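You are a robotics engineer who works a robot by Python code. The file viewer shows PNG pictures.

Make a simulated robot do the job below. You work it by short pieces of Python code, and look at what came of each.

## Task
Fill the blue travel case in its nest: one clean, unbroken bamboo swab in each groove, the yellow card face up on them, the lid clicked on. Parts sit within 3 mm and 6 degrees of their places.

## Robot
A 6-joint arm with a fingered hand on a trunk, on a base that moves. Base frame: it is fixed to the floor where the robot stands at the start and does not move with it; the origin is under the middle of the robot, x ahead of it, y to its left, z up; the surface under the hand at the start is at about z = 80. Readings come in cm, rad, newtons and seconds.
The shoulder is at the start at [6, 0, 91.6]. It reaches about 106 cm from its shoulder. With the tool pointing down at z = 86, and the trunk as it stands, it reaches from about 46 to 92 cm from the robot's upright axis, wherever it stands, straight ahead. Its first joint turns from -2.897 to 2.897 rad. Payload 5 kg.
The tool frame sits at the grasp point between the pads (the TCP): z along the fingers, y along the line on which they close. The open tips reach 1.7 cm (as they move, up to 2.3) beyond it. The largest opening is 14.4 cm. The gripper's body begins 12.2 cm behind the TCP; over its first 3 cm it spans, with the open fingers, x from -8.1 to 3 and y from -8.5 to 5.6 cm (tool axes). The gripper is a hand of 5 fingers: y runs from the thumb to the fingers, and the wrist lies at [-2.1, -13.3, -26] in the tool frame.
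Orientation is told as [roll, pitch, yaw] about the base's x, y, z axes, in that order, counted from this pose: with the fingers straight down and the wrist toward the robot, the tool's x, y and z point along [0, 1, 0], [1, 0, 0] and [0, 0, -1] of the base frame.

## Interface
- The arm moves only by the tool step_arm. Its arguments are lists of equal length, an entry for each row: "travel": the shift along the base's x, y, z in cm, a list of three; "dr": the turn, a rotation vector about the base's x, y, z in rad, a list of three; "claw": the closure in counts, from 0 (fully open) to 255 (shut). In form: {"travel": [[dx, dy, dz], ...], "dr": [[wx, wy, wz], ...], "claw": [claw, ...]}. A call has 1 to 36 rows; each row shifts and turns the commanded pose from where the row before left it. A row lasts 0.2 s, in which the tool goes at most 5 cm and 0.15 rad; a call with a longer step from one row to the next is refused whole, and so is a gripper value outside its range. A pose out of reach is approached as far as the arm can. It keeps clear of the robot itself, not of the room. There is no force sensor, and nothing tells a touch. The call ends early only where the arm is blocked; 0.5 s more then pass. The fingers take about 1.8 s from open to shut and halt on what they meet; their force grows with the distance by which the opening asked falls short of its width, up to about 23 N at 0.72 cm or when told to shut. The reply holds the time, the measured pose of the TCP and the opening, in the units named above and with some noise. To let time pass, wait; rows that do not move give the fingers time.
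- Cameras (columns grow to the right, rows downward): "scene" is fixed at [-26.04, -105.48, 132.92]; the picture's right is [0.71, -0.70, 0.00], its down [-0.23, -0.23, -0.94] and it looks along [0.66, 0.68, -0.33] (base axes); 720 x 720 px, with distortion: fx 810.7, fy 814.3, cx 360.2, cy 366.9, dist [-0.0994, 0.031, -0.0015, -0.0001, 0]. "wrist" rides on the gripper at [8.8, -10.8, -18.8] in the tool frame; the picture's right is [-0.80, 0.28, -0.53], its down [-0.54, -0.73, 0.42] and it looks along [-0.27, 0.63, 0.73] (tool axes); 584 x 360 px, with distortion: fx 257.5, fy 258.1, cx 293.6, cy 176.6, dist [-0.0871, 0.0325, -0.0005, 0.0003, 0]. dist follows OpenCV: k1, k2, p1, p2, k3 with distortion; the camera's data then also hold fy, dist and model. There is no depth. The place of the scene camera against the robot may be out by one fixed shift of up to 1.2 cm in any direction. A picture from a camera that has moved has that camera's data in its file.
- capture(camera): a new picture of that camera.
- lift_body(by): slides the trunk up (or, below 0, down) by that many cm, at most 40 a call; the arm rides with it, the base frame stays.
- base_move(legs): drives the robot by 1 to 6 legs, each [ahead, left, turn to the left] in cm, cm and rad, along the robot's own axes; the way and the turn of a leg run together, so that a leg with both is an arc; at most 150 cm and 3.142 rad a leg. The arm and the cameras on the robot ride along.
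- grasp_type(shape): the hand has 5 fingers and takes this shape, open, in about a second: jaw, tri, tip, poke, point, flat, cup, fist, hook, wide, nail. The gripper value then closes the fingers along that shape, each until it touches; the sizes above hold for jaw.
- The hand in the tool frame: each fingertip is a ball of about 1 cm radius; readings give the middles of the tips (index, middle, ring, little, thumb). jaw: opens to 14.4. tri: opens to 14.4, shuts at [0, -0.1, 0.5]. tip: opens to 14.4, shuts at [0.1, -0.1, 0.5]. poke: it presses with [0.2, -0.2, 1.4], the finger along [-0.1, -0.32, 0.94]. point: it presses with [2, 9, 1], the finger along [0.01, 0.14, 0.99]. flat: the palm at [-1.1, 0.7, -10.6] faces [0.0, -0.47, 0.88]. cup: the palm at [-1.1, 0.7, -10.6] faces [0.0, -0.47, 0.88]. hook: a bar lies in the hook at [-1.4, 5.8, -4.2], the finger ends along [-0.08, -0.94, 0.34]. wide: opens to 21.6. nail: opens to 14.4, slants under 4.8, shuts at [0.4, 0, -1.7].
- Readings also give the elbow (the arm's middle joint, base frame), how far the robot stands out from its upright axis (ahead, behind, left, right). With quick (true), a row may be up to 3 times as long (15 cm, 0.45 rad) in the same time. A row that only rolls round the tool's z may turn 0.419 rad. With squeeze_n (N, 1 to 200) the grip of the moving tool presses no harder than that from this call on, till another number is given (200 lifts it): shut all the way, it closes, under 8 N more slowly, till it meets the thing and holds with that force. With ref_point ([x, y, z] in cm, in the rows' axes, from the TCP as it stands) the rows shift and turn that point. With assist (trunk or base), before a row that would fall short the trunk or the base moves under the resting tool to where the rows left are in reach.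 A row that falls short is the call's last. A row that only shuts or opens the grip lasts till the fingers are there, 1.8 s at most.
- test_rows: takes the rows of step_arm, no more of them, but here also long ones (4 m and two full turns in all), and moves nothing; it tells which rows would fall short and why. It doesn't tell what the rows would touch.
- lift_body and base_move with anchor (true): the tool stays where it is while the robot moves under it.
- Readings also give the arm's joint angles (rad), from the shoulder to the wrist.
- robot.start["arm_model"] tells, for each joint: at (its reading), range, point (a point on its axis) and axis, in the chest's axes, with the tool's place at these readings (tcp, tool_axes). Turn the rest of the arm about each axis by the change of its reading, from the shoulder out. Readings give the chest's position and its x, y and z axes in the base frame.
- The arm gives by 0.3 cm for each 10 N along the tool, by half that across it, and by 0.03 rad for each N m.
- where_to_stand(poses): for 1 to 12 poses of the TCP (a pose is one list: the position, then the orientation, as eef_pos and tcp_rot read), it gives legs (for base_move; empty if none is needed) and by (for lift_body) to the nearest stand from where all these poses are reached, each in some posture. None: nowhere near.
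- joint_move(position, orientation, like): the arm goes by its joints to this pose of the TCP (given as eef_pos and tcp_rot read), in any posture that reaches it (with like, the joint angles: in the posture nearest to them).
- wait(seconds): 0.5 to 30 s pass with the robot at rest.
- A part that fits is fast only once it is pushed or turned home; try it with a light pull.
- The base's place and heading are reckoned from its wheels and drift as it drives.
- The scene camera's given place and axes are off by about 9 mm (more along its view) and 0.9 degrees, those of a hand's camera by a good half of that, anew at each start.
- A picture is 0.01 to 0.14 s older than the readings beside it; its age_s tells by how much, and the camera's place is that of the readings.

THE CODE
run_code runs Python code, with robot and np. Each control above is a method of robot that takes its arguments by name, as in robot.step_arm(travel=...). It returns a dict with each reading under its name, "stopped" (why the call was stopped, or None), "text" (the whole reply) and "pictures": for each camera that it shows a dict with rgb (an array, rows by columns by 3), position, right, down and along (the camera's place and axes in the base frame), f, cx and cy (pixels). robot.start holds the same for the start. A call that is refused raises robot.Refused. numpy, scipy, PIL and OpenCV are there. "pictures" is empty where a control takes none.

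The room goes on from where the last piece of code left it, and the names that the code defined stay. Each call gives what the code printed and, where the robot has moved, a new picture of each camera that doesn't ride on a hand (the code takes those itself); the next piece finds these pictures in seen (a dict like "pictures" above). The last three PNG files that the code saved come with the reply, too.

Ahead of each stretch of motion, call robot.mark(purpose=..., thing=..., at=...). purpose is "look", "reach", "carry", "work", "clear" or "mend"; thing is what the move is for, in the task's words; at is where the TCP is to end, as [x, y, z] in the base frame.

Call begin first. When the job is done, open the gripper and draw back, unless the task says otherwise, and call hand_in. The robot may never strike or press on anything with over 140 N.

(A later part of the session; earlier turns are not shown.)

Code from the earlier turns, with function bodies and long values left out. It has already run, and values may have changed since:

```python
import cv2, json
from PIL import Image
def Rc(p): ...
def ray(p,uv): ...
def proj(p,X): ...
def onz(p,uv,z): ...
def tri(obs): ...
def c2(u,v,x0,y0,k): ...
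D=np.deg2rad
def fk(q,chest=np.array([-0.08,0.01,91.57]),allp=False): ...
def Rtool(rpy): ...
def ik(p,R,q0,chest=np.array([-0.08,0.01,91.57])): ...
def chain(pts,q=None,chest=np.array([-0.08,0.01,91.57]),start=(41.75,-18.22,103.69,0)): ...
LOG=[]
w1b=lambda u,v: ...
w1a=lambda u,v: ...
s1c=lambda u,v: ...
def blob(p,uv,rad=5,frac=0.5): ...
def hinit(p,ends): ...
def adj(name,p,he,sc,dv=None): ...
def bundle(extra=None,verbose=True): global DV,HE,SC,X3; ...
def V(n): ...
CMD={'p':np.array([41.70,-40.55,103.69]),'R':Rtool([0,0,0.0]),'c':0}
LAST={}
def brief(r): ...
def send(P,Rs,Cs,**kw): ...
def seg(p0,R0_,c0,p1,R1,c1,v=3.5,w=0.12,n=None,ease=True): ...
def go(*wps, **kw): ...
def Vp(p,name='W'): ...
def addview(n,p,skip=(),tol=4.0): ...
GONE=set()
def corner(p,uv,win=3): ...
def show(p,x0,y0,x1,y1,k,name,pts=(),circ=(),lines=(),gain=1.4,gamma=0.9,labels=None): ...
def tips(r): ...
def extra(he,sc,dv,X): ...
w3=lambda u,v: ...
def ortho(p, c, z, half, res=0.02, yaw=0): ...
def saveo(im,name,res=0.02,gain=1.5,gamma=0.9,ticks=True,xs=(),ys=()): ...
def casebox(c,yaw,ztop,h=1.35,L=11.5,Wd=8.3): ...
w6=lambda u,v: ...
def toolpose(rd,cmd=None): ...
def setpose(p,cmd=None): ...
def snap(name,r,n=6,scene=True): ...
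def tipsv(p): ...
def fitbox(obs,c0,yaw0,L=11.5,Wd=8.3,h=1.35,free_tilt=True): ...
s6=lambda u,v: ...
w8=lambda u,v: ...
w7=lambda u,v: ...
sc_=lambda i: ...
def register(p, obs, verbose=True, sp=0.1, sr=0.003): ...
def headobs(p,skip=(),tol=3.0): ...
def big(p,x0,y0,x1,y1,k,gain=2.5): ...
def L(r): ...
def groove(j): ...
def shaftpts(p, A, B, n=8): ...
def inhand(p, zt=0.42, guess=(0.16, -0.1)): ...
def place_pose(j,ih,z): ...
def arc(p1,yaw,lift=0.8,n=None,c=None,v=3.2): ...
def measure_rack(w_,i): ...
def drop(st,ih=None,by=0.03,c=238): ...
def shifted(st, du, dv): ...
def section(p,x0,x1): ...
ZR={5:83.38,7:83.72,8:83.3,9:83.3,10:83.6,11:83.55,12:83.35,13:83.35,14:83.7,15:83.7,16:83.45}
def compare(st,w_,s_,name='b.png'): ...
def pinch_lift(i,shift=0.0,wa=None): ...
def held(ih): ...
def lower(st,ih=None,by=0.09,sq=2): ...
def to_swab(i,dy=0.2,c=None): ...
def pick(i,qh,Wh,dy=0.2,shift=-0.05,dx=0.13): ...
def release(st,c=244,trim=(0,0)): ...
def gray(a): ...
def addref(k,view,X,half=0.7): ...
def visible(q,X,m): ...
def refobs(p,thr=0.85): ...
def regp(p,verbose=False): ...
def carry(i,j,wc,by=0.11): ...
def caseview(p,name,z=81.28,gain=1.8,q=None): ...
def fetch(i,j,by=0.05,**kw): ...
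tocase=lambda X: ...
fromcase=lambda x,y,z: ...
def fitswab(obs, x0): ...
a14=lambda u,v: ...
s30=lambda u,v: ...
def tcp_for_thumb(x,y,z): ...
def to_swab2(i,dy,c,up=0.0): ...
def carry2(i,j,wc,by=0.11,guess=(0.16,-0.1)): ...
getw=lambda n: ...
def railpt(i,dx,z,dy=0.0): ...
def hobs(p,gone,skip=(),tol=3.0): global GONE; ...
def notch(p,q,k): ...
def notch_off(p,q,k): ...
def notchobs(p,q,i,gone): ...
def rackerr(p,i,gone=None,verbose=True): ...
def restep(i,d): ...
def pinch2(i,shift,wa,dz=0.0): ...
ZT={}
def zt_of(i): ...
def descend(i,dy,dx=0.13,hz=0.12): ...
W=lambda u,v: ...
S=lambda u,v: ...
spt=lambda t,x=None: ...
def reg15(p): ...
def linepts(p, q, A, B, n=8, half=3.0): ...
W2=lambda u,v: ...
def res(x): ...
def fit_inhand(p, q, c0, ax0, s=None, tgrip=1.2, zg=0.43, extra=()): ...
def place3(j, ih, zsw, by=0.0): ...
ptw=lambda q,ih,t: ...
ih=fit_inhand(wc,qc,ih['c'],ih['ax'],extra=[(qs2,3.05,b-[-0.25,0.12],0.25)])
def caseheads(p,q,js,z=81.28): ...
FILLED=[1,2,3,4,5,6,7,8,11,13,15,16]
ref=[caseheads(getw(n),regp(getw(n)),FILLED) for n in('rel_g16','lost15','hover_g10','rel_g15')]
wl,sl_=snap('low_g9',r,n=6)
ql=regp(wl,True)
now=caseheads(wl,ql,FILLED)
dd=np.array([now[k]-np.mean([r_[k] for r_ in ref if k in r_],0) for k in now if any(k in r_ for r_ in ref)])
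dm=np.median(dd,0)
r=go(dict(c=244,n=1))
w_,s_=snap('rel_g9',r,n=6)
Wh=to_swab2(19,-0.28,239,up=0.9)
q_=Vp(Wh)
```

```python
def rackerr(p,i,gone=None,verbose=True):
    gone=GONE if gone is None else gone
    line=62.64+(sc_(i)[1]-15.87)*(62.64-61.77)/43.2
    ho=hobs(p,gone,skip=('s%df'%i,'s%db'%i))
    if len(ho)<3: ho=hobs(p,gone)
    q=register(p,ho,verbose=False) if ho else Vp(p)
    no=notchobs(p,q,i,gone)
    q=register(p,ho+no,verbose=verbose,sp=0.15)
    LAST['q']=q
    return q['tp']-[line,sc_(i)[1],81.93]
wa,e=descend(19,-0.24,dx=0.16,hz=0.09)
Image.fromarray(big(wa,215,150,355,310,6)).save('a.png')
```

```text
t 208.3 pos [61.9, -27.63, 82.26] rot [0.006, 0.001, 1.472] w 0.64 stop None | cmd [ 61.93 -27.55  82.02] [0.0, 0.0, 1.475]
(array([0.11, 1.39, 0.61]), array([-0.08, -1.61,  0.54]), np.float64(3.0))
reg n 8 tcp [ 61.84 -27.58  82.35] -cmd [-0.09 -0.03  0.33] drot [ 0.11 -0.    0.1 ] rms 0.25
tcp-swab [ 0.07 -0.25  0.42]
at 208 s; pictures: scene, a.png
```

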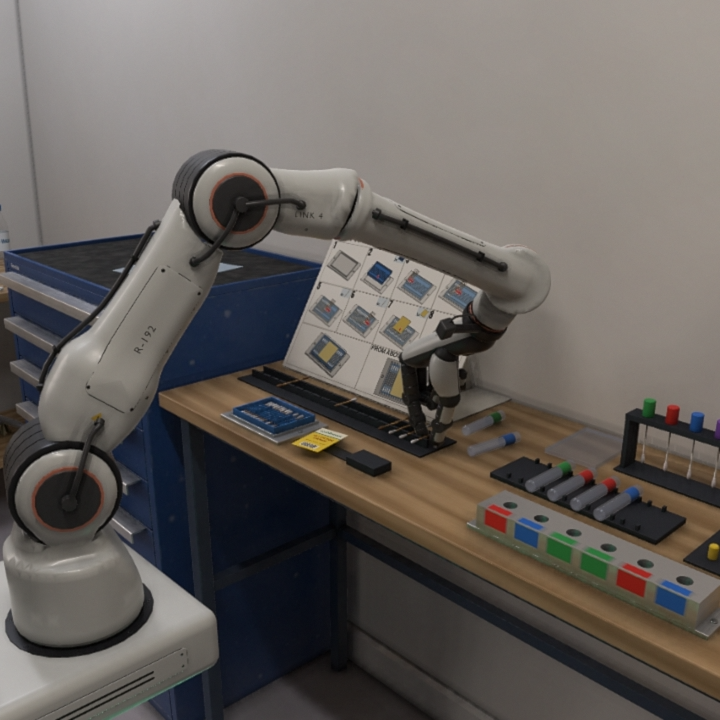

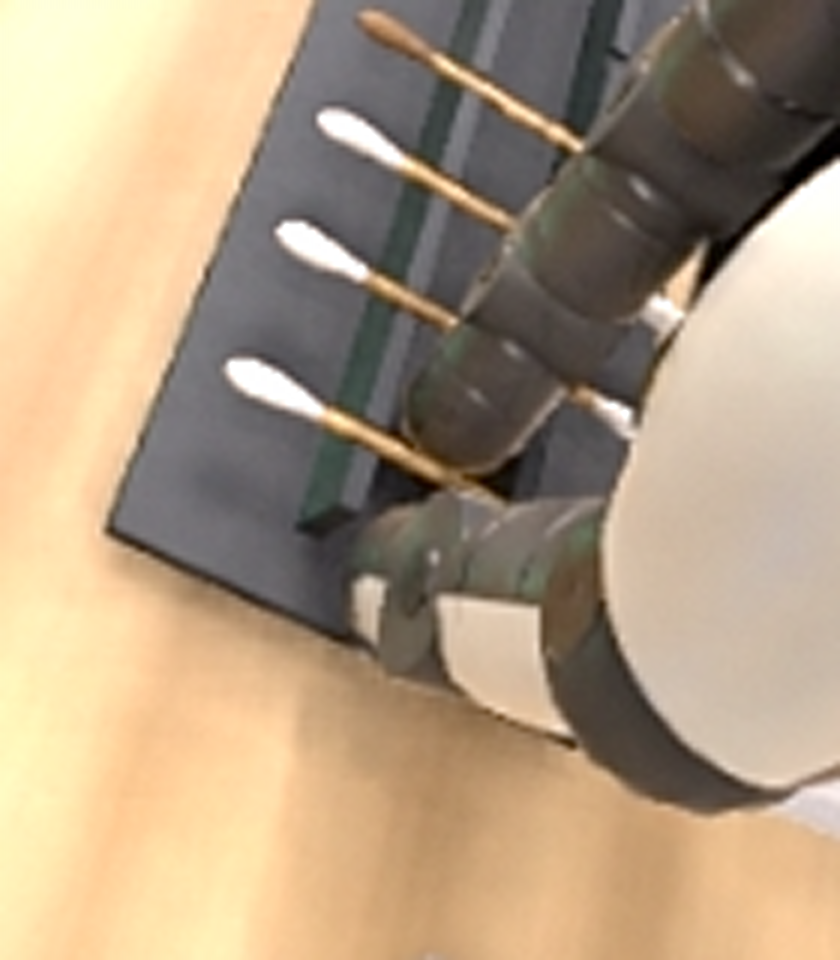

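```python
def pinch3(i,d,wa):
    r=go(dict(p=CMD['p']+d,c=255,n=1),dict(n=3),squeeze_n=4); print(L(r))
    wb_,_=snap('pinch_s%d'%i,r,n=3,scene=False)
    e=rackerr(wb_,i); ZT[i]=float(e[2]); print('tcp-swab',e)
    Image.fromarray(np.hstack([big(p,235,170,335,290,5) for p in(wa,wb_,getw('pinch_s10'),getw('pinch_s15'))])).save('a.png')
    return wb_
def lift3(i,wb_):
    robot.mark(purpose='carry',thing='bamboo swab',at=(CMD['p']+[0,0,2]).round(2).tolist())
    r=go(dict(p=CMD['p']+[0,0,0.4],n=1),dict(p=CMD['p']+[0,0,2.1],n=2,ease=False),squeeze_n=2); print(L(r))
    wc,sc2=snap('lift_s%d'%i,r,n=4)
    Image.fromarray(np.hstack([big(p,235,170,335,290,5) for p in(wb_,wc,getw('lift_s10'))])).save('a.png')
    ih=inhand(wc);print(ih)
    return ih,wc,sc2
wb_=pinch3(19,[0.03,0.33,-0.06],wa)
```

```text
t 209.7 pos [61.83, -27.26, 82.29] rot [0.006, 0.001, 1.472] w 0.01 stop None | cmd [ 61.96 -27.22  81.96] [0.0, 0.0, 1.475]
(array([0.24, 0.94, 0.58]), array([ 0.11, -1.03,  0.46]), np.float64(1.97))
reg n 8 tcp [ 61.9  -27.34  82.32] -cmd [-0.06 -0.12  0.36] drot [0.04 0.   0.18] rms 0.23
tcp-swab [ 0.13 -0.01  0.39]
at 210 s; pictures: scene, a.png
```

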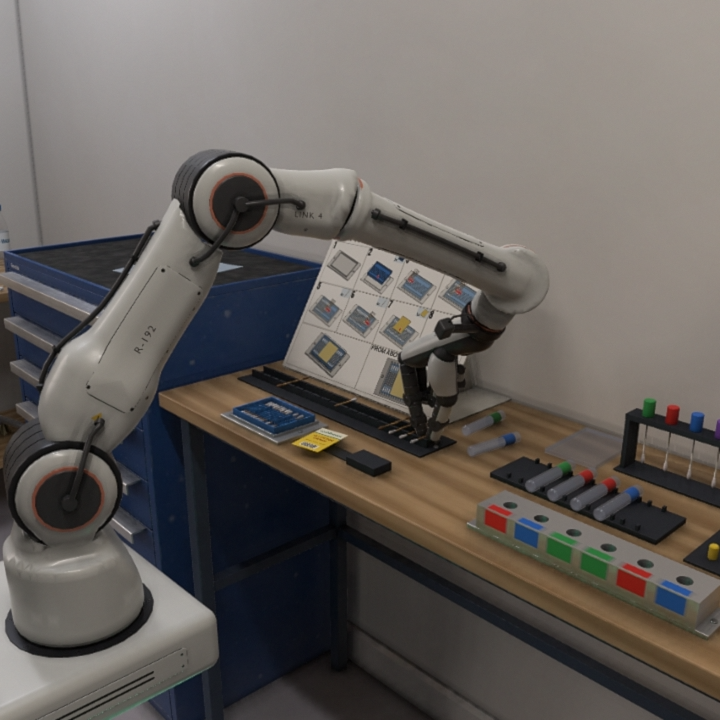

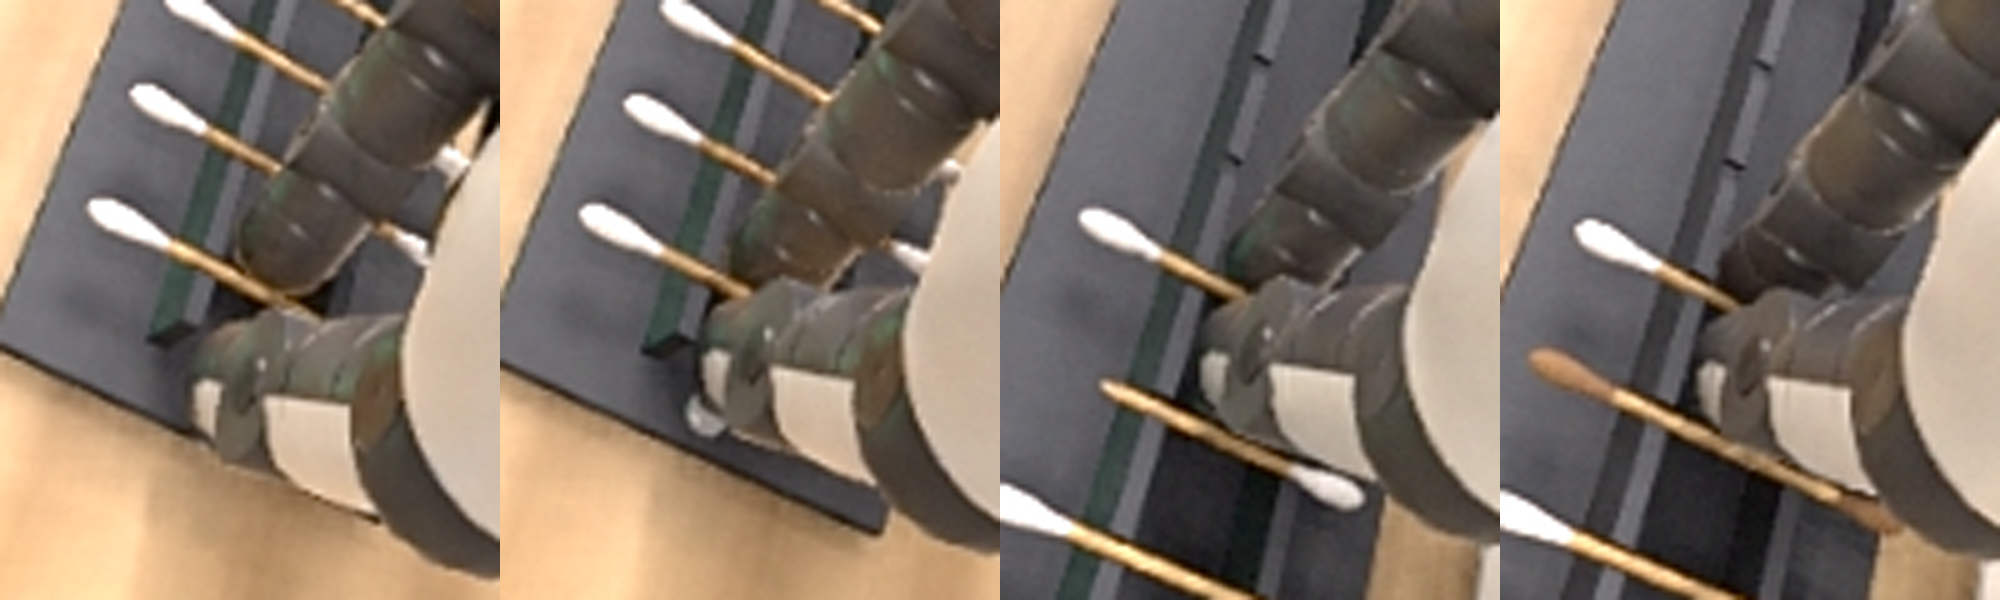

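```python
ih,wc,sc2=lift3(19,wb_)
ok=lambda: L(LAST['r'])[2]>1.85
print(held(ih),ok())
if held(ih) and ok():
    st=carry2(19,14,wc,by=0.02)
    if ok(): _=lower(st,by=0.03)
```

```text
t 210.8 pos [61.92, -27.18, 84.38] rot [0.005, 0.0, 1.47] w 0.05 stop None | cmd [ 61.96 -27.22  84.06] [0.0, 0.0, 1.475]
(array([0.17, 0.99, 0.49]), array([ 0.06, -1.13,  0.39]), np.float64(2.12))
{'c': array([0.12, 0.  , 0.42]), 'ax': array([ 1.  , -0.09,  0.  ]), 'head': array([ 3.16, -0.28,  0.42]), 'uv': array([258.06, 215.66]), 'ang': np.float64(-5.363810604470887), 'n': 8}
True True
zt 0.39 c [ 0.13 -0.01  0.39] ang -5.4
t 213.5 pos [50.19, -7.54, 84.51] rot [0.0, 0.0, 1.449] w 0.15 stop None | cmd [50.29 -7.41 84.3 ] [0.0, 0.0, 1.454]
(array([0.19, 0.88, 0.49]), array([ 0.06, -1.13,  0.39]), np.float64(2.01))
reg n 6 tcp [50.21 -7.37 84.59] -cmd [-0.08  0.04  0.29] drot [ 0.07 -0.   -0.04] rms 0.38
swab-groove [-0.05  0.06]
corr [ 0.05 -0.03] 0.2
t 214.3 pos [50.31, -7.5, 83.87] rot [0.002, 0.0, 1.449] w 0.15 stop None | cmd [50.34 -7.43 83.62] [0.0, 0.0, 1.454]
(array([0.19, 0.88, 0.49]), array([ 0.06, -1.13,  0.39]), np.float64(2.01))
reg n 6 tcp [50.28 -7.39 83.86] -cmd [-0.06  0.04  0.24] drot [ 0.06 -0.   -0.07] rms 0.37
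swab-groove [0.02 0.04 2.07]
at 214 s; pictures: scene, a.png, b.png
```

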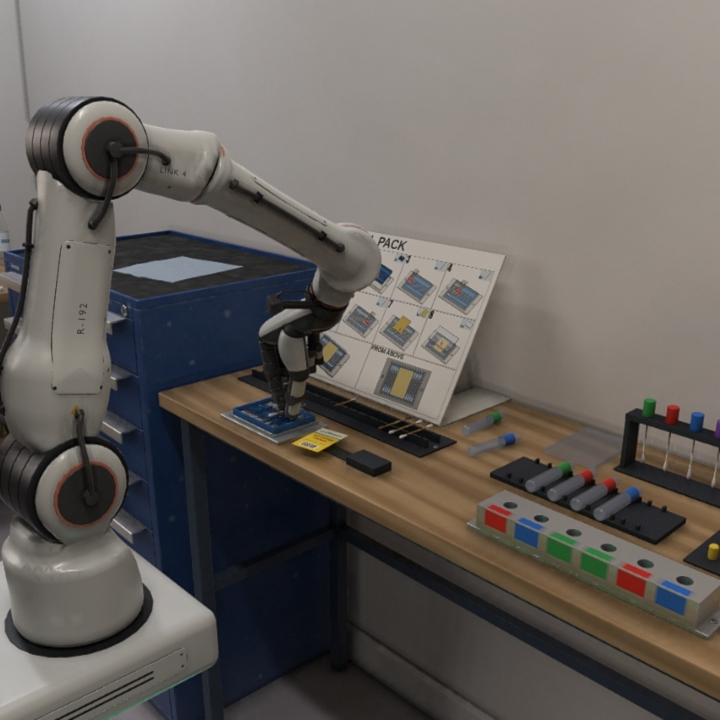

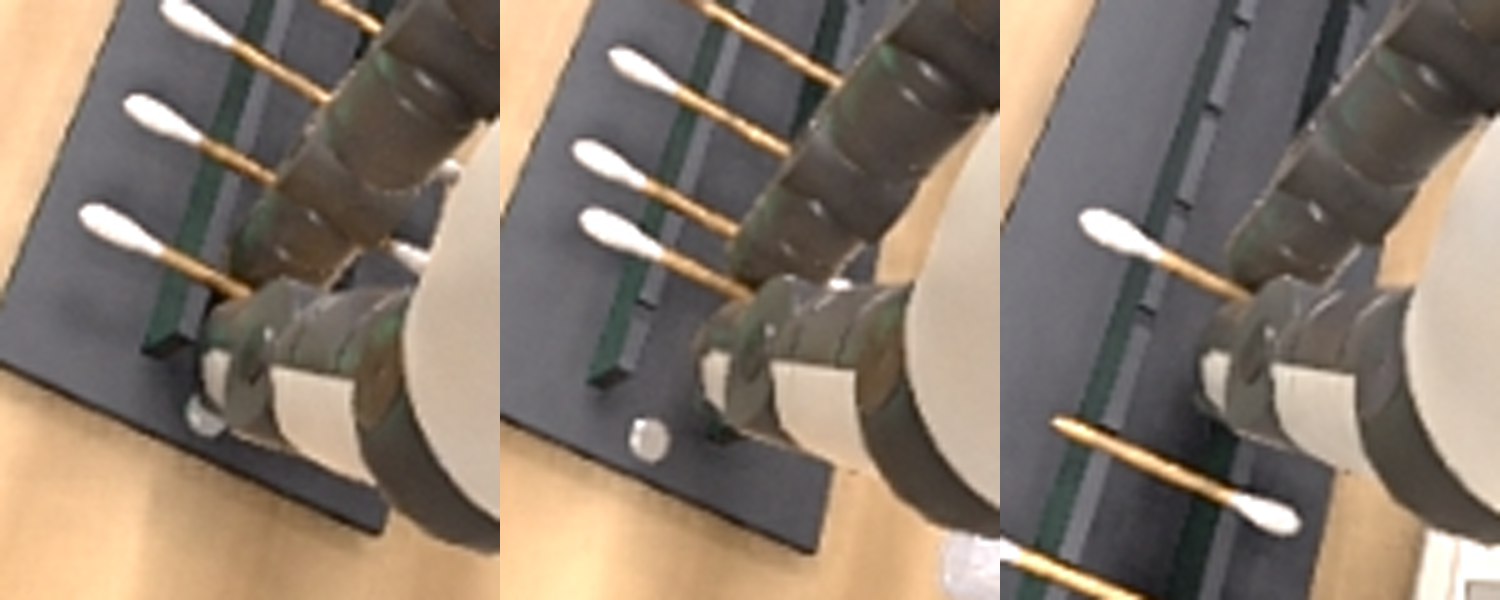

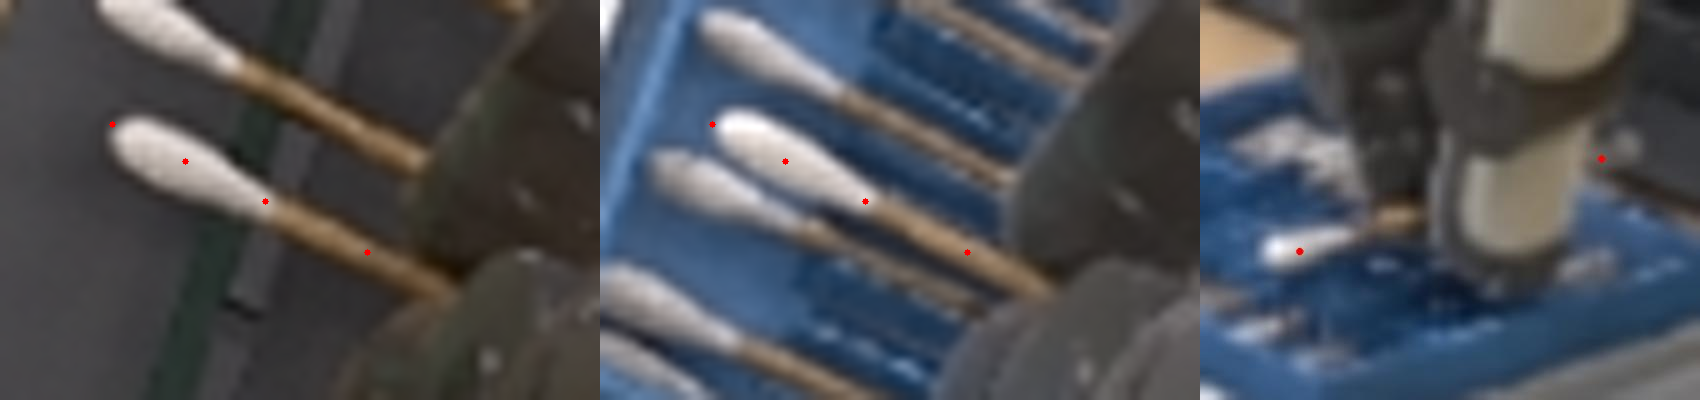

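```python
wl=getw('low_g14'); sl_=[s_ for k,w_,s_ in LOG if k=='low_g14'][-1]
def lowcheck(st,wl,sl_):
    ql=regp(wl); ih=st['ih']
    now=caseheads(wl,ql,FILLED)
    dd=np.array([now[k]-np.mean([r_[k] for r_ in ref if k in r_],0) for k in now if any(k in r_ for r_ in ref)]); dm=np.median(dd,0); print('reg bias',dm,len(dd))
    ih2=inhand(wl,st['zt'],guess=ih['c'][:2]); print('in hand then',ih['c'],ih['head'],round(ih['ang'],1)); 
    if ih2: print('now',ih2['c'],ih2['head'],round(ih2['ang'],1),ih2['n'])
    qs_=Vp(sl_,'S'); uv=proj(qs_,ptw(ql,ih,3.05))[0]; b=blob(sl_,uv,4); print('scene head resid',None if b is None else b-uv)
    for h in(ih,ih2):
        if h: print([ (tocase(ptw(ql,h,t))[0][:2]-[0,5.25-0.7*(st['j']-1)]).round(2) for t in(3.05,0,-3.05)])
lowcheck(st,wl,sl_)
print(proj(Vp(sl_,'S'),[groove(14),groove(14)+[0,0.1,0],groove(14)+[0.1,0,0],groove(14)+[0,0,0.1]]))
```

```text
reg bias [-0.06 -0.01] 11
in hand then [ 0.13 -0.01  0.39] [ 3.16 -0.3   0.39] -5.4
now [ 0.12 -0.03  0.39] [ 3.17 -0.22  0.39] -3.5 8
scene head resid [-0.3  -0.71]
[array([-3.03,  0.05]), array([0.02, 0.04]), array([3.07, 0.03])]
[array([-3.02,  0.13]), array([0.02, 0.02]), array([ 3.07, -0.09])]
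[[287.19 422.03]
 [286.8  421.86]
 [287.67 421.87]
 [287.17 421.46]]
at 214 s; pictures: none, as the robot has not moved
```

```python
_=release(st,c=239)
```

```text
t 215.6 pos [50.32, -7.52, 83.89] rot [0.0, 0.0, 1.449] w 0.88 stop None | cmd [50.34 -7.43 83.62] [0.0, 0.0, 1.454]
(array([0.08, 1.32, 0.58]), array([ 0.  , -1.59,  0.39]), np.float64(2.91))
at 216 s; pictures: scene, c.png
```

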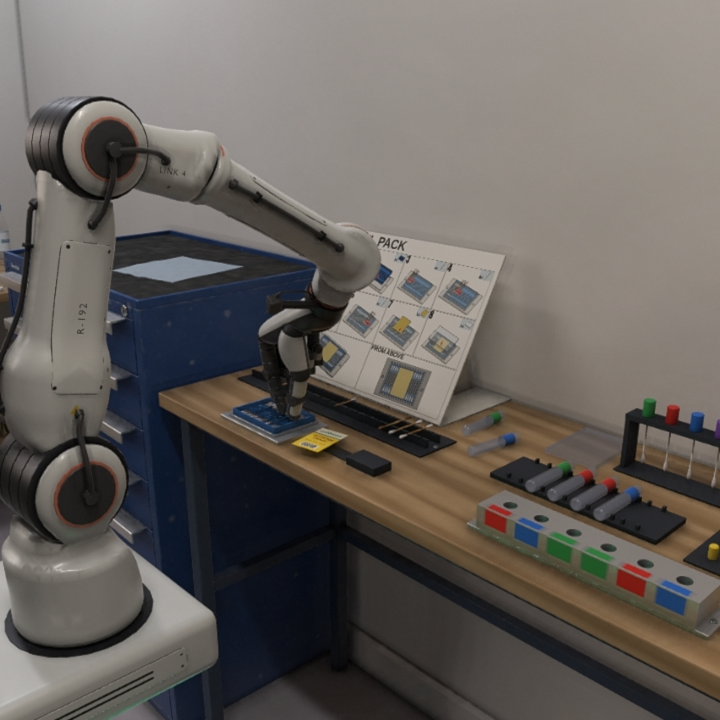

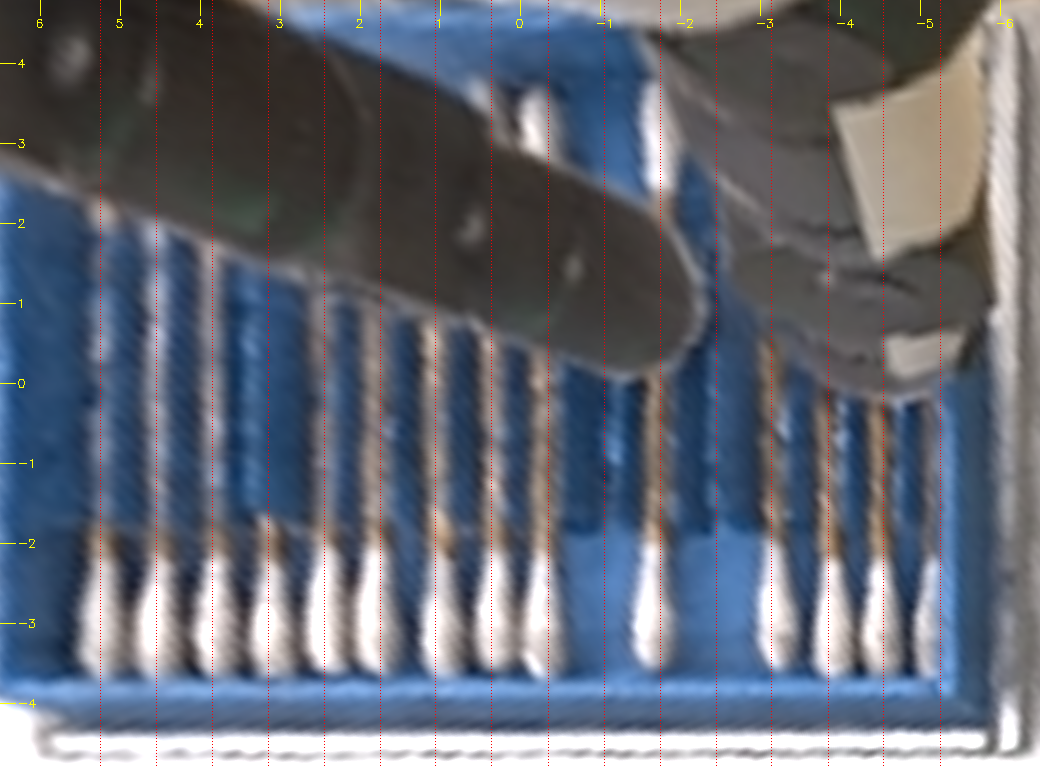

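```python
FILLED.append(14)
Wh=to_swab2(18,-0.26,239)
print(rackerr(Wh,18))
wa,e=descend(18,-0.24,dx=0.16,hz=0.06)
Image.fromarray(big(wa,215,150,355,310,6)).save('a.png')
```

```text
[[50.84, -8.2, 84.49], [53.25, -11.88, 84.74], [55.15, -14.79, 85.1], [57.13, -17.83, 85.14], [59.04, -20.73, 84.88], [60.7, -23.27, 84.41], [61.95, -25.18, 83.9]] [np.float64(239.0), np.float64(239.0), np.float64(239.0), np.float64(239.0), np.float64(239.0), np.float64(239.0), np.float64(239.0)]
t 217.6 pos [61.92, -25.25, 84.16] rot [0.001, 0.004, 1.467] w 0.89 stop None | cmd [ 61.95 -25.18  83.9 ] [0.0, 0.0, 1.475]
(array([0.08, 1.32, 0.58]), array([ 0.  , -1.59,  0.39]), np.float64(2.91))
reg n 8 tcp [ 62.   -25.31  84.23] -cmd [ 0.05 -0.12  0.33] drot [ 0.04 -0.    0.08] rms 0.23
[ 0.18 -0.38  2.3 ]
t 218.8 pos [62.01, -25.27, 82.33] rot [-0.001, 0.005, 1.467] w 0.89 stop None | cmd [ 61.98 -25.14  81.99] [0.0, 0.0, 1.475]
(array([0.08, 1.32, 0.58]), array([ 0.  , -1.59,  0.39]), np.float64(2.91))
reg n 8 tcp [ 62.02 -25.23  82.36] -cmd [ 0.04 -0.08  0.37] drot [0.03 0.   0.18] rms 0.2
tcp-swab [ 0.2  -0.3   0.43]
at 219 s; pictures: scene, a.png
```

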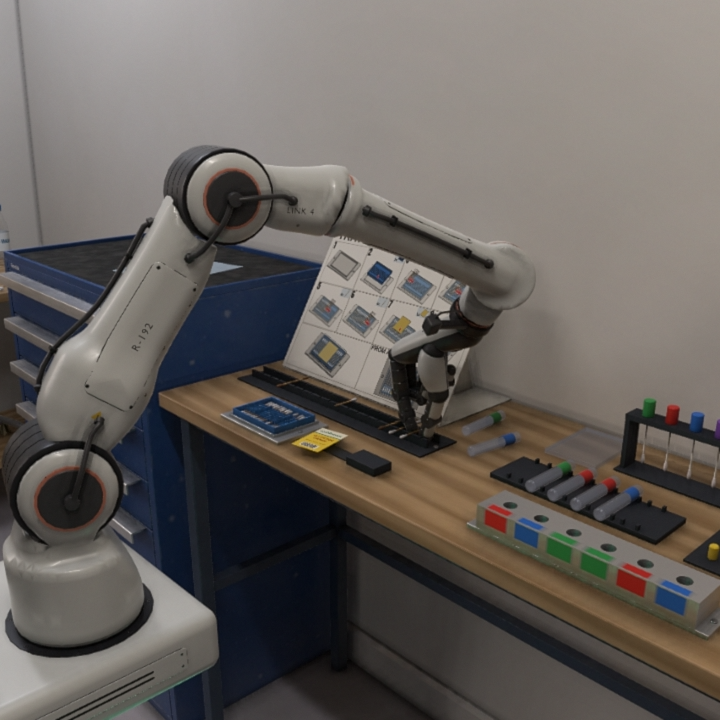

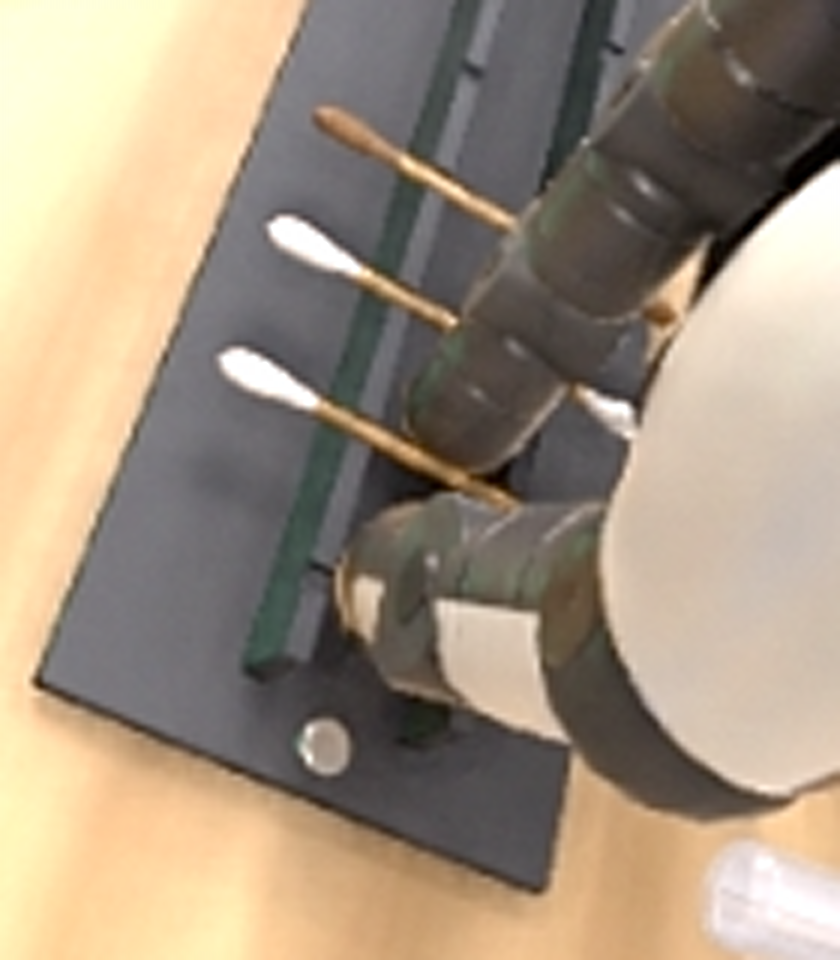

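```python
wb_=pinch3(18,[-0.07,0.36,-0.08],wa)
```

```text
t 220.6 pos [61.83, -25.02, 82.2] rot [-0.001, 0.005, 1.467] w 0.01 stop None | cmd [ 61.91 -24.78  81.91] [0.0, 0.0, 1.475]
(array([0.18, 0.84, 0.66]), array([-0.07, -1.03,  0.42]), np.float64(1.87))
reg n 8 tcp [ 61.87 -25.    82.31] -cmd [-0.03 -0.21  0.4 ] drot [ 0.03 -0.    0.25] rms 0.29
tcp-swab [ 0.06 -0.07  0.38]
at 221 s; pictures: scene, a.png
```

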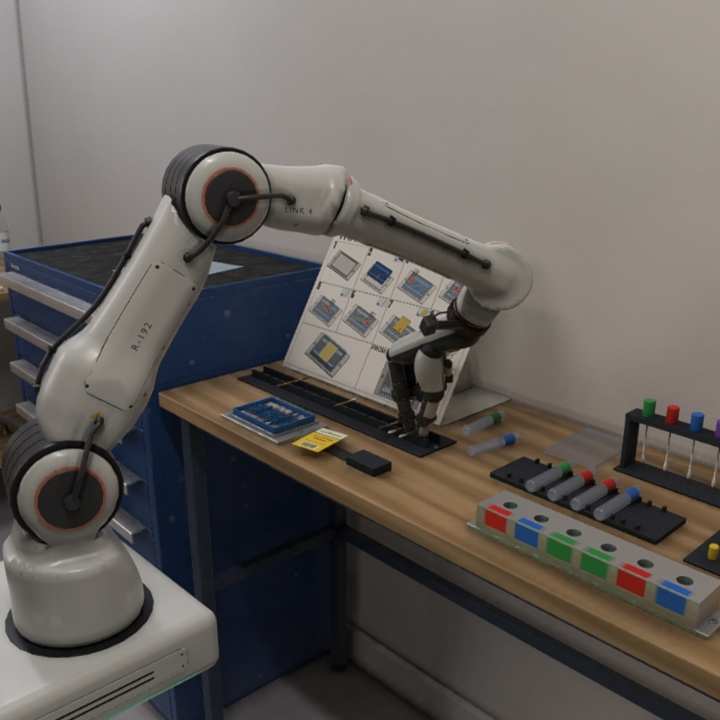

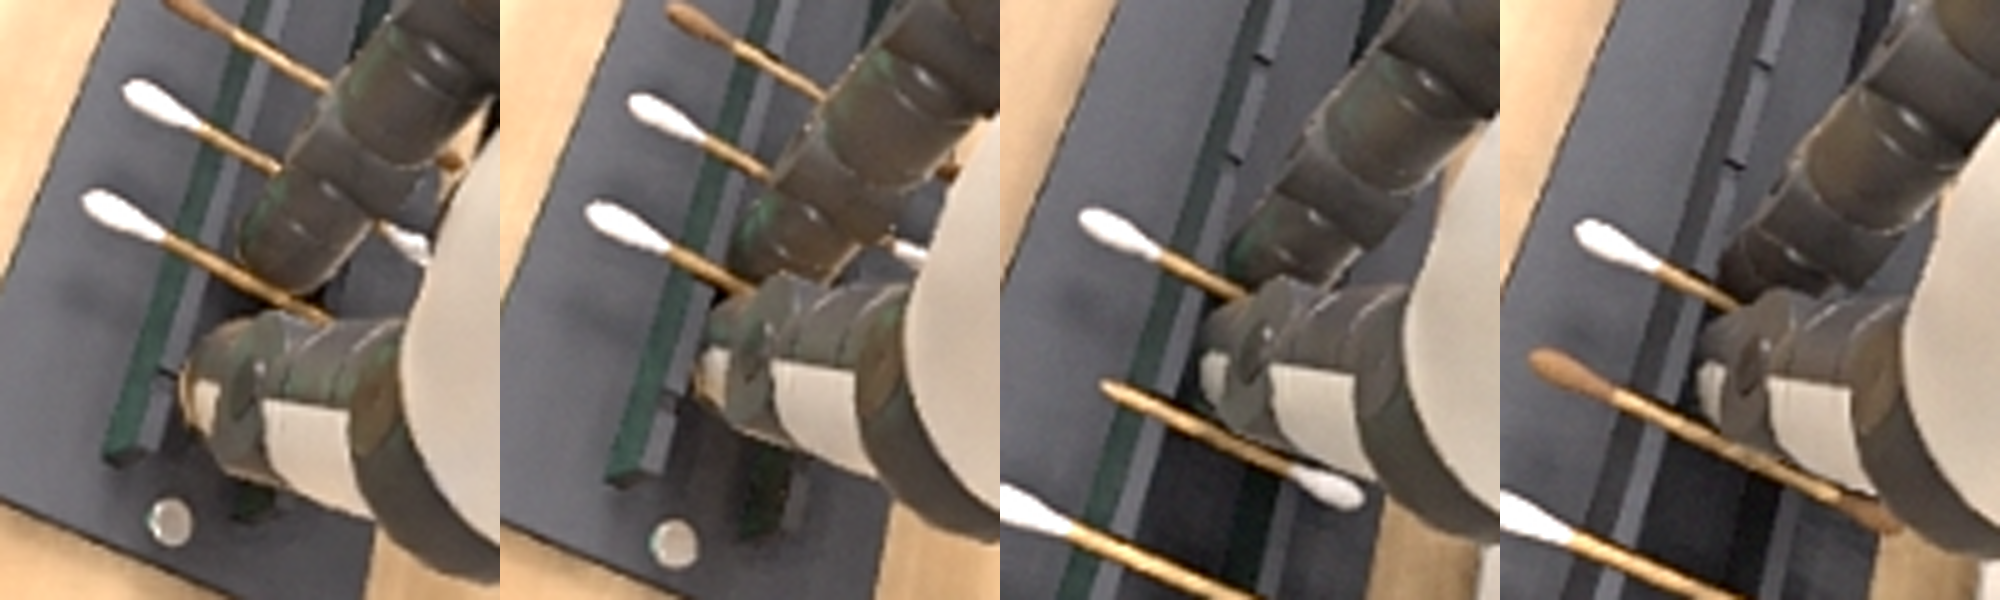

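```python
names=['pinch_s10','pinch_s13','pinch_s14','pinch_s19','pinch_s8','pinch_f15','pinch_s18','pinch_s9','pinch_s12','pinch_s15','pinch_s6']
def shift_of(p,refp,box):
    x0,y0,x1,y1=box
    f=lambda a:(lambda g:cv2.resize(g-cv2.GaussianBlur(g,(0,0),4),None,fx=5,fy=5,interpolation=cv2.INTER_CUBIC))(np.log(a['f32'].mean(2)+8).astype(np.float32))
    T=f(refp)[y0*5:y1*5,x0*5:x1*5];I=f(p)[(y0-9)*5:(y1+9)*5,(x0-6)*5:(x1+6)*5]
    m=cv2.matchTemplate(I,T,cv2.TM_CCOEFF_NORMED);_,mx,_,(u,v)=cv2.minMaxLoc(m);return round(u/5-6,1),round(v/5-9,1),round(mx,2)
for n in names:
    p=getw(n);print(n,'index',shift_of(p,getw('pinch_s10'),(298,190,318,212)),'thumb',shift_of(p,getw('pinch_s10'),(279,236,310,256)),'head',blob(p,np.array([258,216.]),9))
T=[big(getw(n),245,185,325,265,4) for n in names]+[np.zeros((320,320,3),np.uint8)]
Image.fromarray(np.vstack([np.hstack(T[i:i+4]) for i in(0,4,8)])).save('a.png')
```

```text
pinch_s10 index (0.0, 0.0, 1.0) thumb (0.0, 0.0, 1.0) head [257.82 215.49]
pinch_s13 index (-0.2, 0.6, 0.84) thumb (-0.4, 2.6, 0.89) head [258.87 215.62]
pinch_s14 index (-0.6, 0.6, 0.83) thumb (-0.2, 1.2, 0.96) head [256.97 215.87]
pinch_s19 index (0.0, 0.2, 0.68) thumb (0.2, 0.8, 0.93) head [257.88 214.63]
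pinch_s8 index (-1.2, 2.0, 0.87) thumb (0.2, 0.2, 0.97) head [257.88 215.06]
pinch_f15 index (0.2, -0.8, 0.86) thumb (0.2, -1.4, 0.91) head None
pinch_s18 index (-0.2, -0.4, 0.75) thumb (0.2, -0.6, 0.96) head [259.3  214.28]
pinch_s9 index (-1.8, 3.0, 0.81) thumb (0.2, -1.4, 0.96) head [257.53 215.73]
pinch_s12 index (-0.8, 1.2, 0.84) thumb (0.2, 0.4, 0.97) head [258.89 215.1 ]
pinch_s15 index (-3.4, 7.8, 0.81) thumb (-0.6, 2.4, 0.93) head [256.95 217.86]
pinch_s6 index (-1.0, 1.8, 0.89) thumb (0.0, 0.4, 0.97) head [257.   215.76]
at 221 s; pictures: a.png
```

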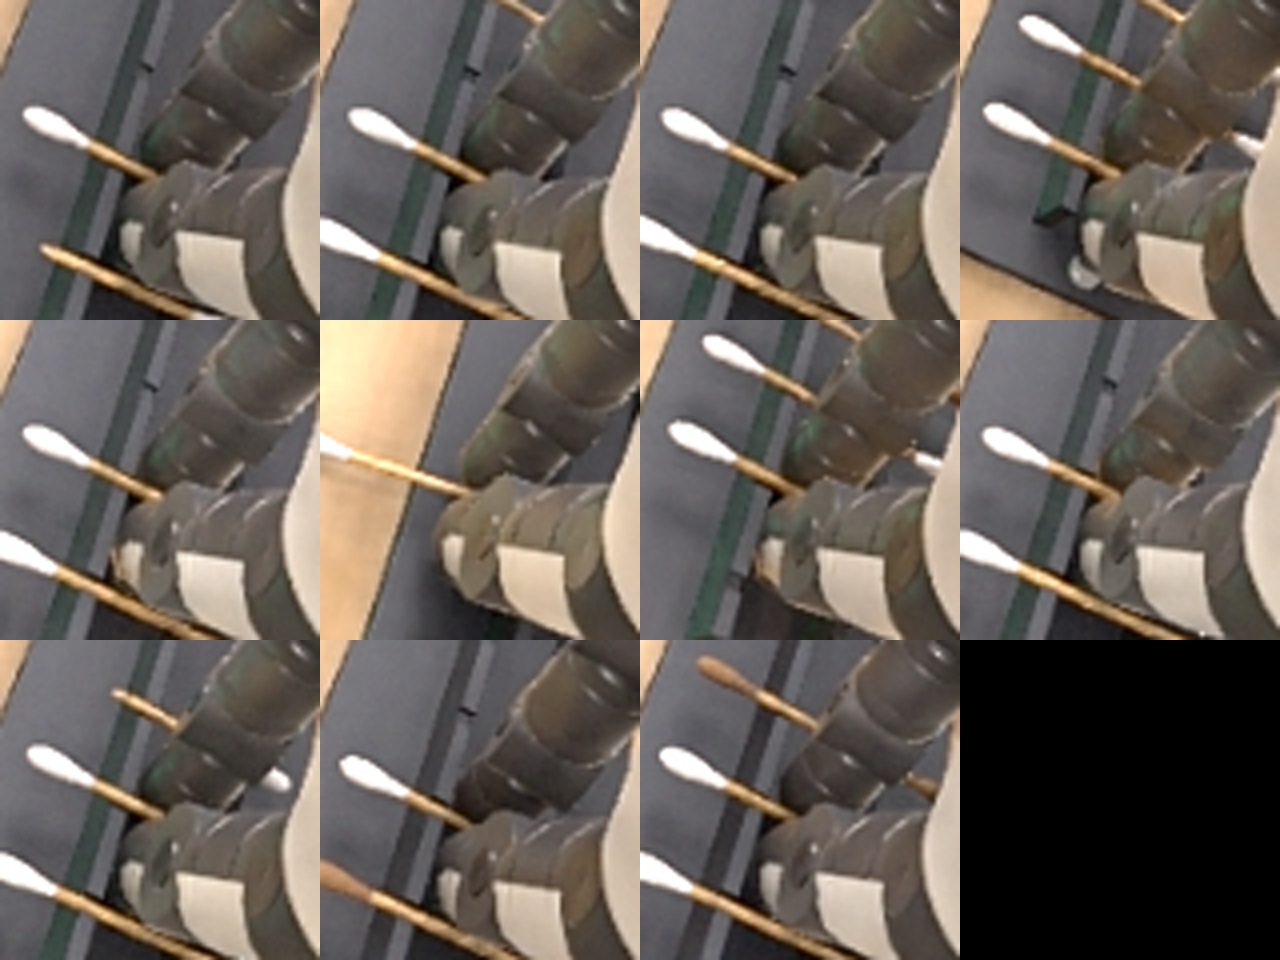

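```python
def gap(p): 
    a=shift_of(p,getw('pinch_s10'),(298,190,318,212));b=shift_of(p,getw('pinch_s10'),(279,236,310,256));return round(a[1]-b[1],1),a,b
ih,wc,sc2=lift3(18,wb_)
g=gap(wc);print(held(ih),g)
ZR[10]=83.55
if held(ih) and g[0]<2.6:
    st=carry2(18,10,wc,by=0.0)
    print(gap(st['w']))
    if L(LAST['r'])[2]>1.7:
        wl,sl_=lower(st,by=0.03); lowcheck(st,wl,sl_)
```

```text
t 221.6 pos [61.8, -24.74, 84.36] rot [-0.001, 0.005, 1.467] w 0.01 stop None | cmd [ 61.91 -24.78  84.01] [0.0, 0.0, 1.475]
(array([0.2 , 0.98, 0.58]), array([-0.07, -1.03,  0.42]), np.float64(2.01))
{'c': array([0.14, 0.13, 0.42]), 'ax': array([ 1.  , -0.04,  0.  ]), 'head': array([ 3.18, -0.  ,  0.42]), 'uv': array([258.99, 212.89]), 'ang': np.float64(-2.4686448521670235), 'n': 8}
True (-0.4, (0.6, -1.2, 0.59), (0.2, -0.8, 0.96))
zt 0.38 c [0.15 0.11 0.38] ang -2.5
t 223.8 pos [50.27, -4.75, 84.48] rot [0.001, 0.0, 1.501] w 0.01 stop None | cmd [50.37 -4.74 84.3 ] [0.0, 0.0, 1.504]
(array([0.2 , 0.98, 0.58]), array([-0.07, -1.03,  0.42]), np.float64(2.01))
reg n 7 tcp [50.34 -4.72 84.56] -cmd [-0.03  0.02  0.26] drot [-0.03  0.   -0.14] rms 0.59
swab-groove [0.   0.02]
(-0.8, (0.4, -1.4, 0.67), (0.2, -0.6, 0.9))
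corr [-0.    0.01] 0.2
t 225.0 pos [50.36, -4.83, 83.94] rot [0.001, -0.002, 1.501] w 0.01 stop None | cmd [50.36 -4.74 83.47] [0.0, 0.0, 1.504]
(array([0.2 , 0.98, 0.58]), array([-0.07, -1.03,  0.42]), np.float64(2.01))
reg n 7 tcp [50.31 -4.73 83.79] -cmd [-0.05  0.01  0.32] drot [-0.01  0.01 -0.17] rms 0.68
swab-groove [-0.02  0.02  2.01]
reg bias [-0.01  0.  ] 12
in hand then [0.15 0.11 0.38] [ 3.2  -0.02  0.38] -2.5
now [0.36 0.23 0.38] [ 3.39 -0.07  0.38] -5.7 8
scene head resid [-0.17 -0.81]
[array([-3.07,  0.03]), array([-0.02,  0.01]), array([3.03, 0.  ])]
[array([-3.27, -0.01]), array([-0.23,  0.15]), array([2.82, 0.31])]
at 225 s; pictures: scene, a.png, b.png
```

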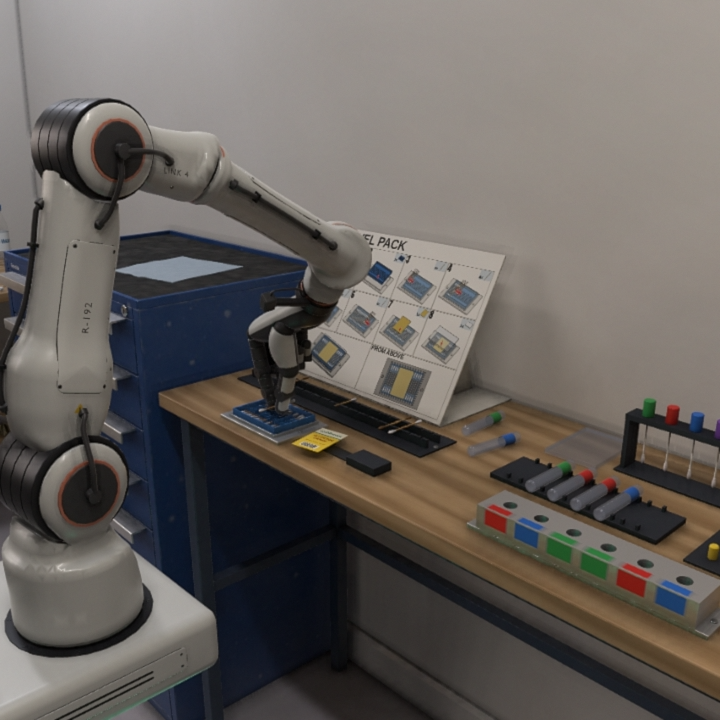

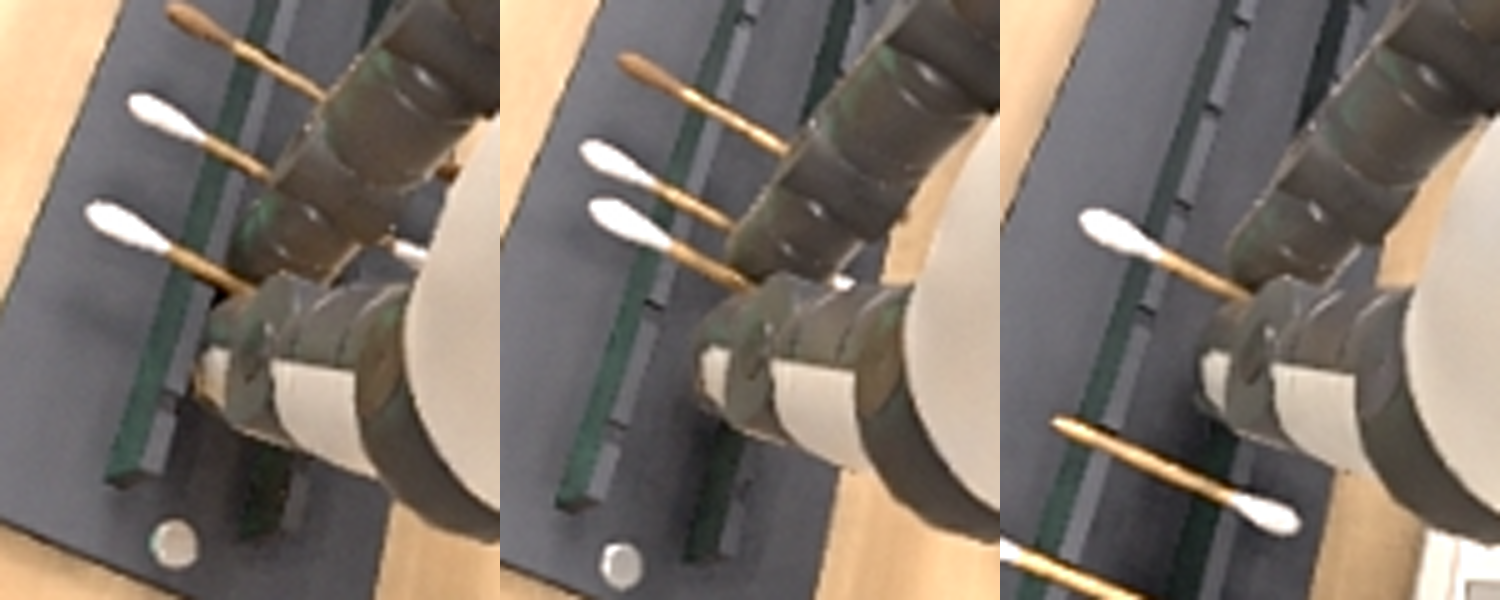

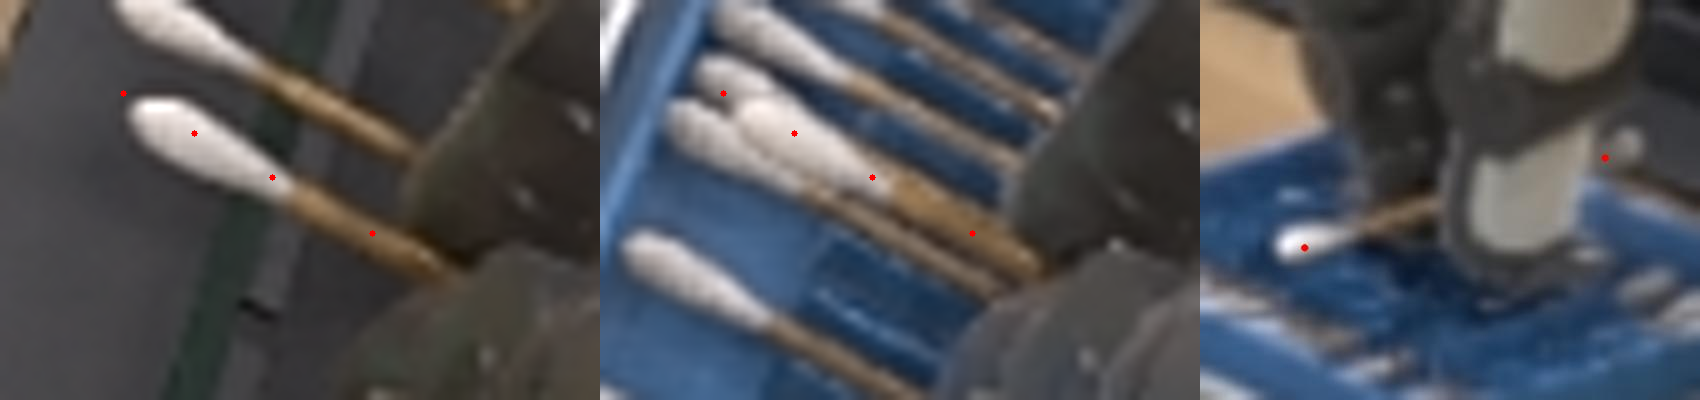

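```python
def head_by_template(p,guess):
    # match the near head against the one in the lift picture of swab 10
    f=lambda a:cv2.resize(a['f32'][...,2].astype(np.float32),None,fx=10,fy=10,interpolation=cv2.INTER_CUBIC)
    R_=getw('lift_s10');u0=np.array([257.81,215.73])
    T=f(R_)[2100:2240,2490:2700];I=f(p)[2040:2300,2430:2760]
    yy,xx=np.mgrid[:140,:210];dx,dy=xx-95,yy-65;al=dx*0.88+dy*0.47;ac=-dx*0.47+dy*0.88
    M=((al/115)**2+(ac/48)**2<1).astype(np.float32)
    m=cv2.matchTemplate(I,T,cv2.TM_CCOEFF_NORMED,mask=M);_,mx,_,(u,v)=cv2.minMaxLoc(m)
    return u0+[u/10-6,v/10-6],mx
def inhand2(p,zt,uv):
    q=Vp(p);tR,tp=p['tR'],p['tp']
    def onplane(uv):
        d=ray(q,uv)@tR;o=(q['position']-tp)@tR;return o+d*((zt-o[2])/d[:,2])[:,None]
    hd=onplane(uv)[0];ax=np.array([np.cos(D(4.3)),-np.sin(D(4.3)),0])
    sp=shaftpts(p,*proj(q,[tp+tR@(hd-1.0*ax),tp+tR@(hd-2.15*ax)]));S_=onplane(sp)
    Pts=np.vstack([hd,hd,hd,S_]);k=np.polyfit(Pts[:,0],Pts[:,1],1);ax=np.array([1,k[0],0]);ax/=np.linalg.norm(ax)
    return dict(c=hd-3.05*ax,ax=ax,head=hd,uv=uv,ang=np.rad2deg(np.arctan(k[0])),n=len(S_))
for n in('lift_s10','lift_s14','lift_s19','low_g14','lift_s18','hover_g10','low_g10'):
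    uv,mx=head_by_template(getw(n),None); h=inhand2(getw(n),0.38,uv); print(n,uv,round(mx,2),h['c'],h['head'],round(h['ang'],1))
uv,mx=head_by_template(wc,None); h=inhand2(wc,0.38,uv); ql=regp(wl)
for zt in(0.38,0.28):
    h=inhand2(wc,zt,uv)
    print(zt,[ (tocase(ptw(ql,h,t))[0][:2]-[0,5.25-0.7*9]).round(2) for t in(3.05,0,-3.05)], blob(sl_,proj(Vp(sl_,'S'),ptw(ql,h,3.05))[0],4)-proj(Vp(sl_,'S'),ptw(ql,h,3.05))[0])
# scene residuals of earlier placings
for n,ln,zt in(('low_g8','lift_s10',0.38),('low_g15','lift_s13',0.31),('low_g16','lift_s14',0.37),('low_g14','lift_s19',0.39)):
    w_=getw(n);s_=[s for k,_,s in LOG if k==n][-1];q_=regp(w_);h=inhand2(getw(ln),zt,head_by_template(getw(ln),None)[0]);u=proj(Vp(s_,'S'),ptw(q_,h,3.05))[0];print(n,blob(s_,u,4)-u)
```

```text
lift_s10 [257.81 215.73] 1.0 [ 0.14 -0.09  0.38] [ 3.19 -0.32  0.38] -4.3
lift_s14 [257.71 215.73] 0.99 [ 0.15 -0.09  0.38] [ 3.19 -0.33  0.38] -4.5
lift_s19 [257.91 215.53] 0.99 [ 0.15 -0.02  0.38] [ 3.19 -0.3   0.38] -5.2
low_g14 [257.91 214.63] 0.93 [ 0.17 -0.04  0.38] [ 3.22 -0.23  0.38] -3.5
lift_s18 [259.51 213.43] 0.98 [0.09 0.13 0.38] [ 3.13 -0.04  0.38] -3.3
hover_g10 [259.51 213.63] 0.83 [ 0.08 -0.02  0.38] [ 3.13 -0.06  0.38] -0.7
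low_g10 [259.71 213.23] 0.76 [0.08 0.22 0.38] [ 3.12 -0.02  0.38] -4.4
0.38 [array([-3.01,  0.01]), array([0.04, 0.03]), array([3.09, 0.06])] [-0.56 -0.75]
0.28 [array([-3.04, -0.05]), array([ 0.01, -0.02]), array([3.06, 0.01])] [-0.59 -0.31]
low_g8 [-0.22  0.16]
low_g15 [-0.13 -0.49]
low_g16 [ 1.17 -0.97]
low_g14 [-0.2  -0.73]
at 225 s; pictures: none, as the robot has not moved
```

```python
_=release(st,c=239)
```

```text
t 226.5 pos [50.36, -4.82, 83.94] rot [0.001, -0.002, 1.501] w 0.79 stop None | cmd [50.36 -4.74 83.47] [0.0, 0.0, 1.504]
(array([0.15, 1.38, 0.65]), array([ 0.03, -1.55,  0.43]), np.float64(2.93))
at 227 s; pictures: scene, c.png
```

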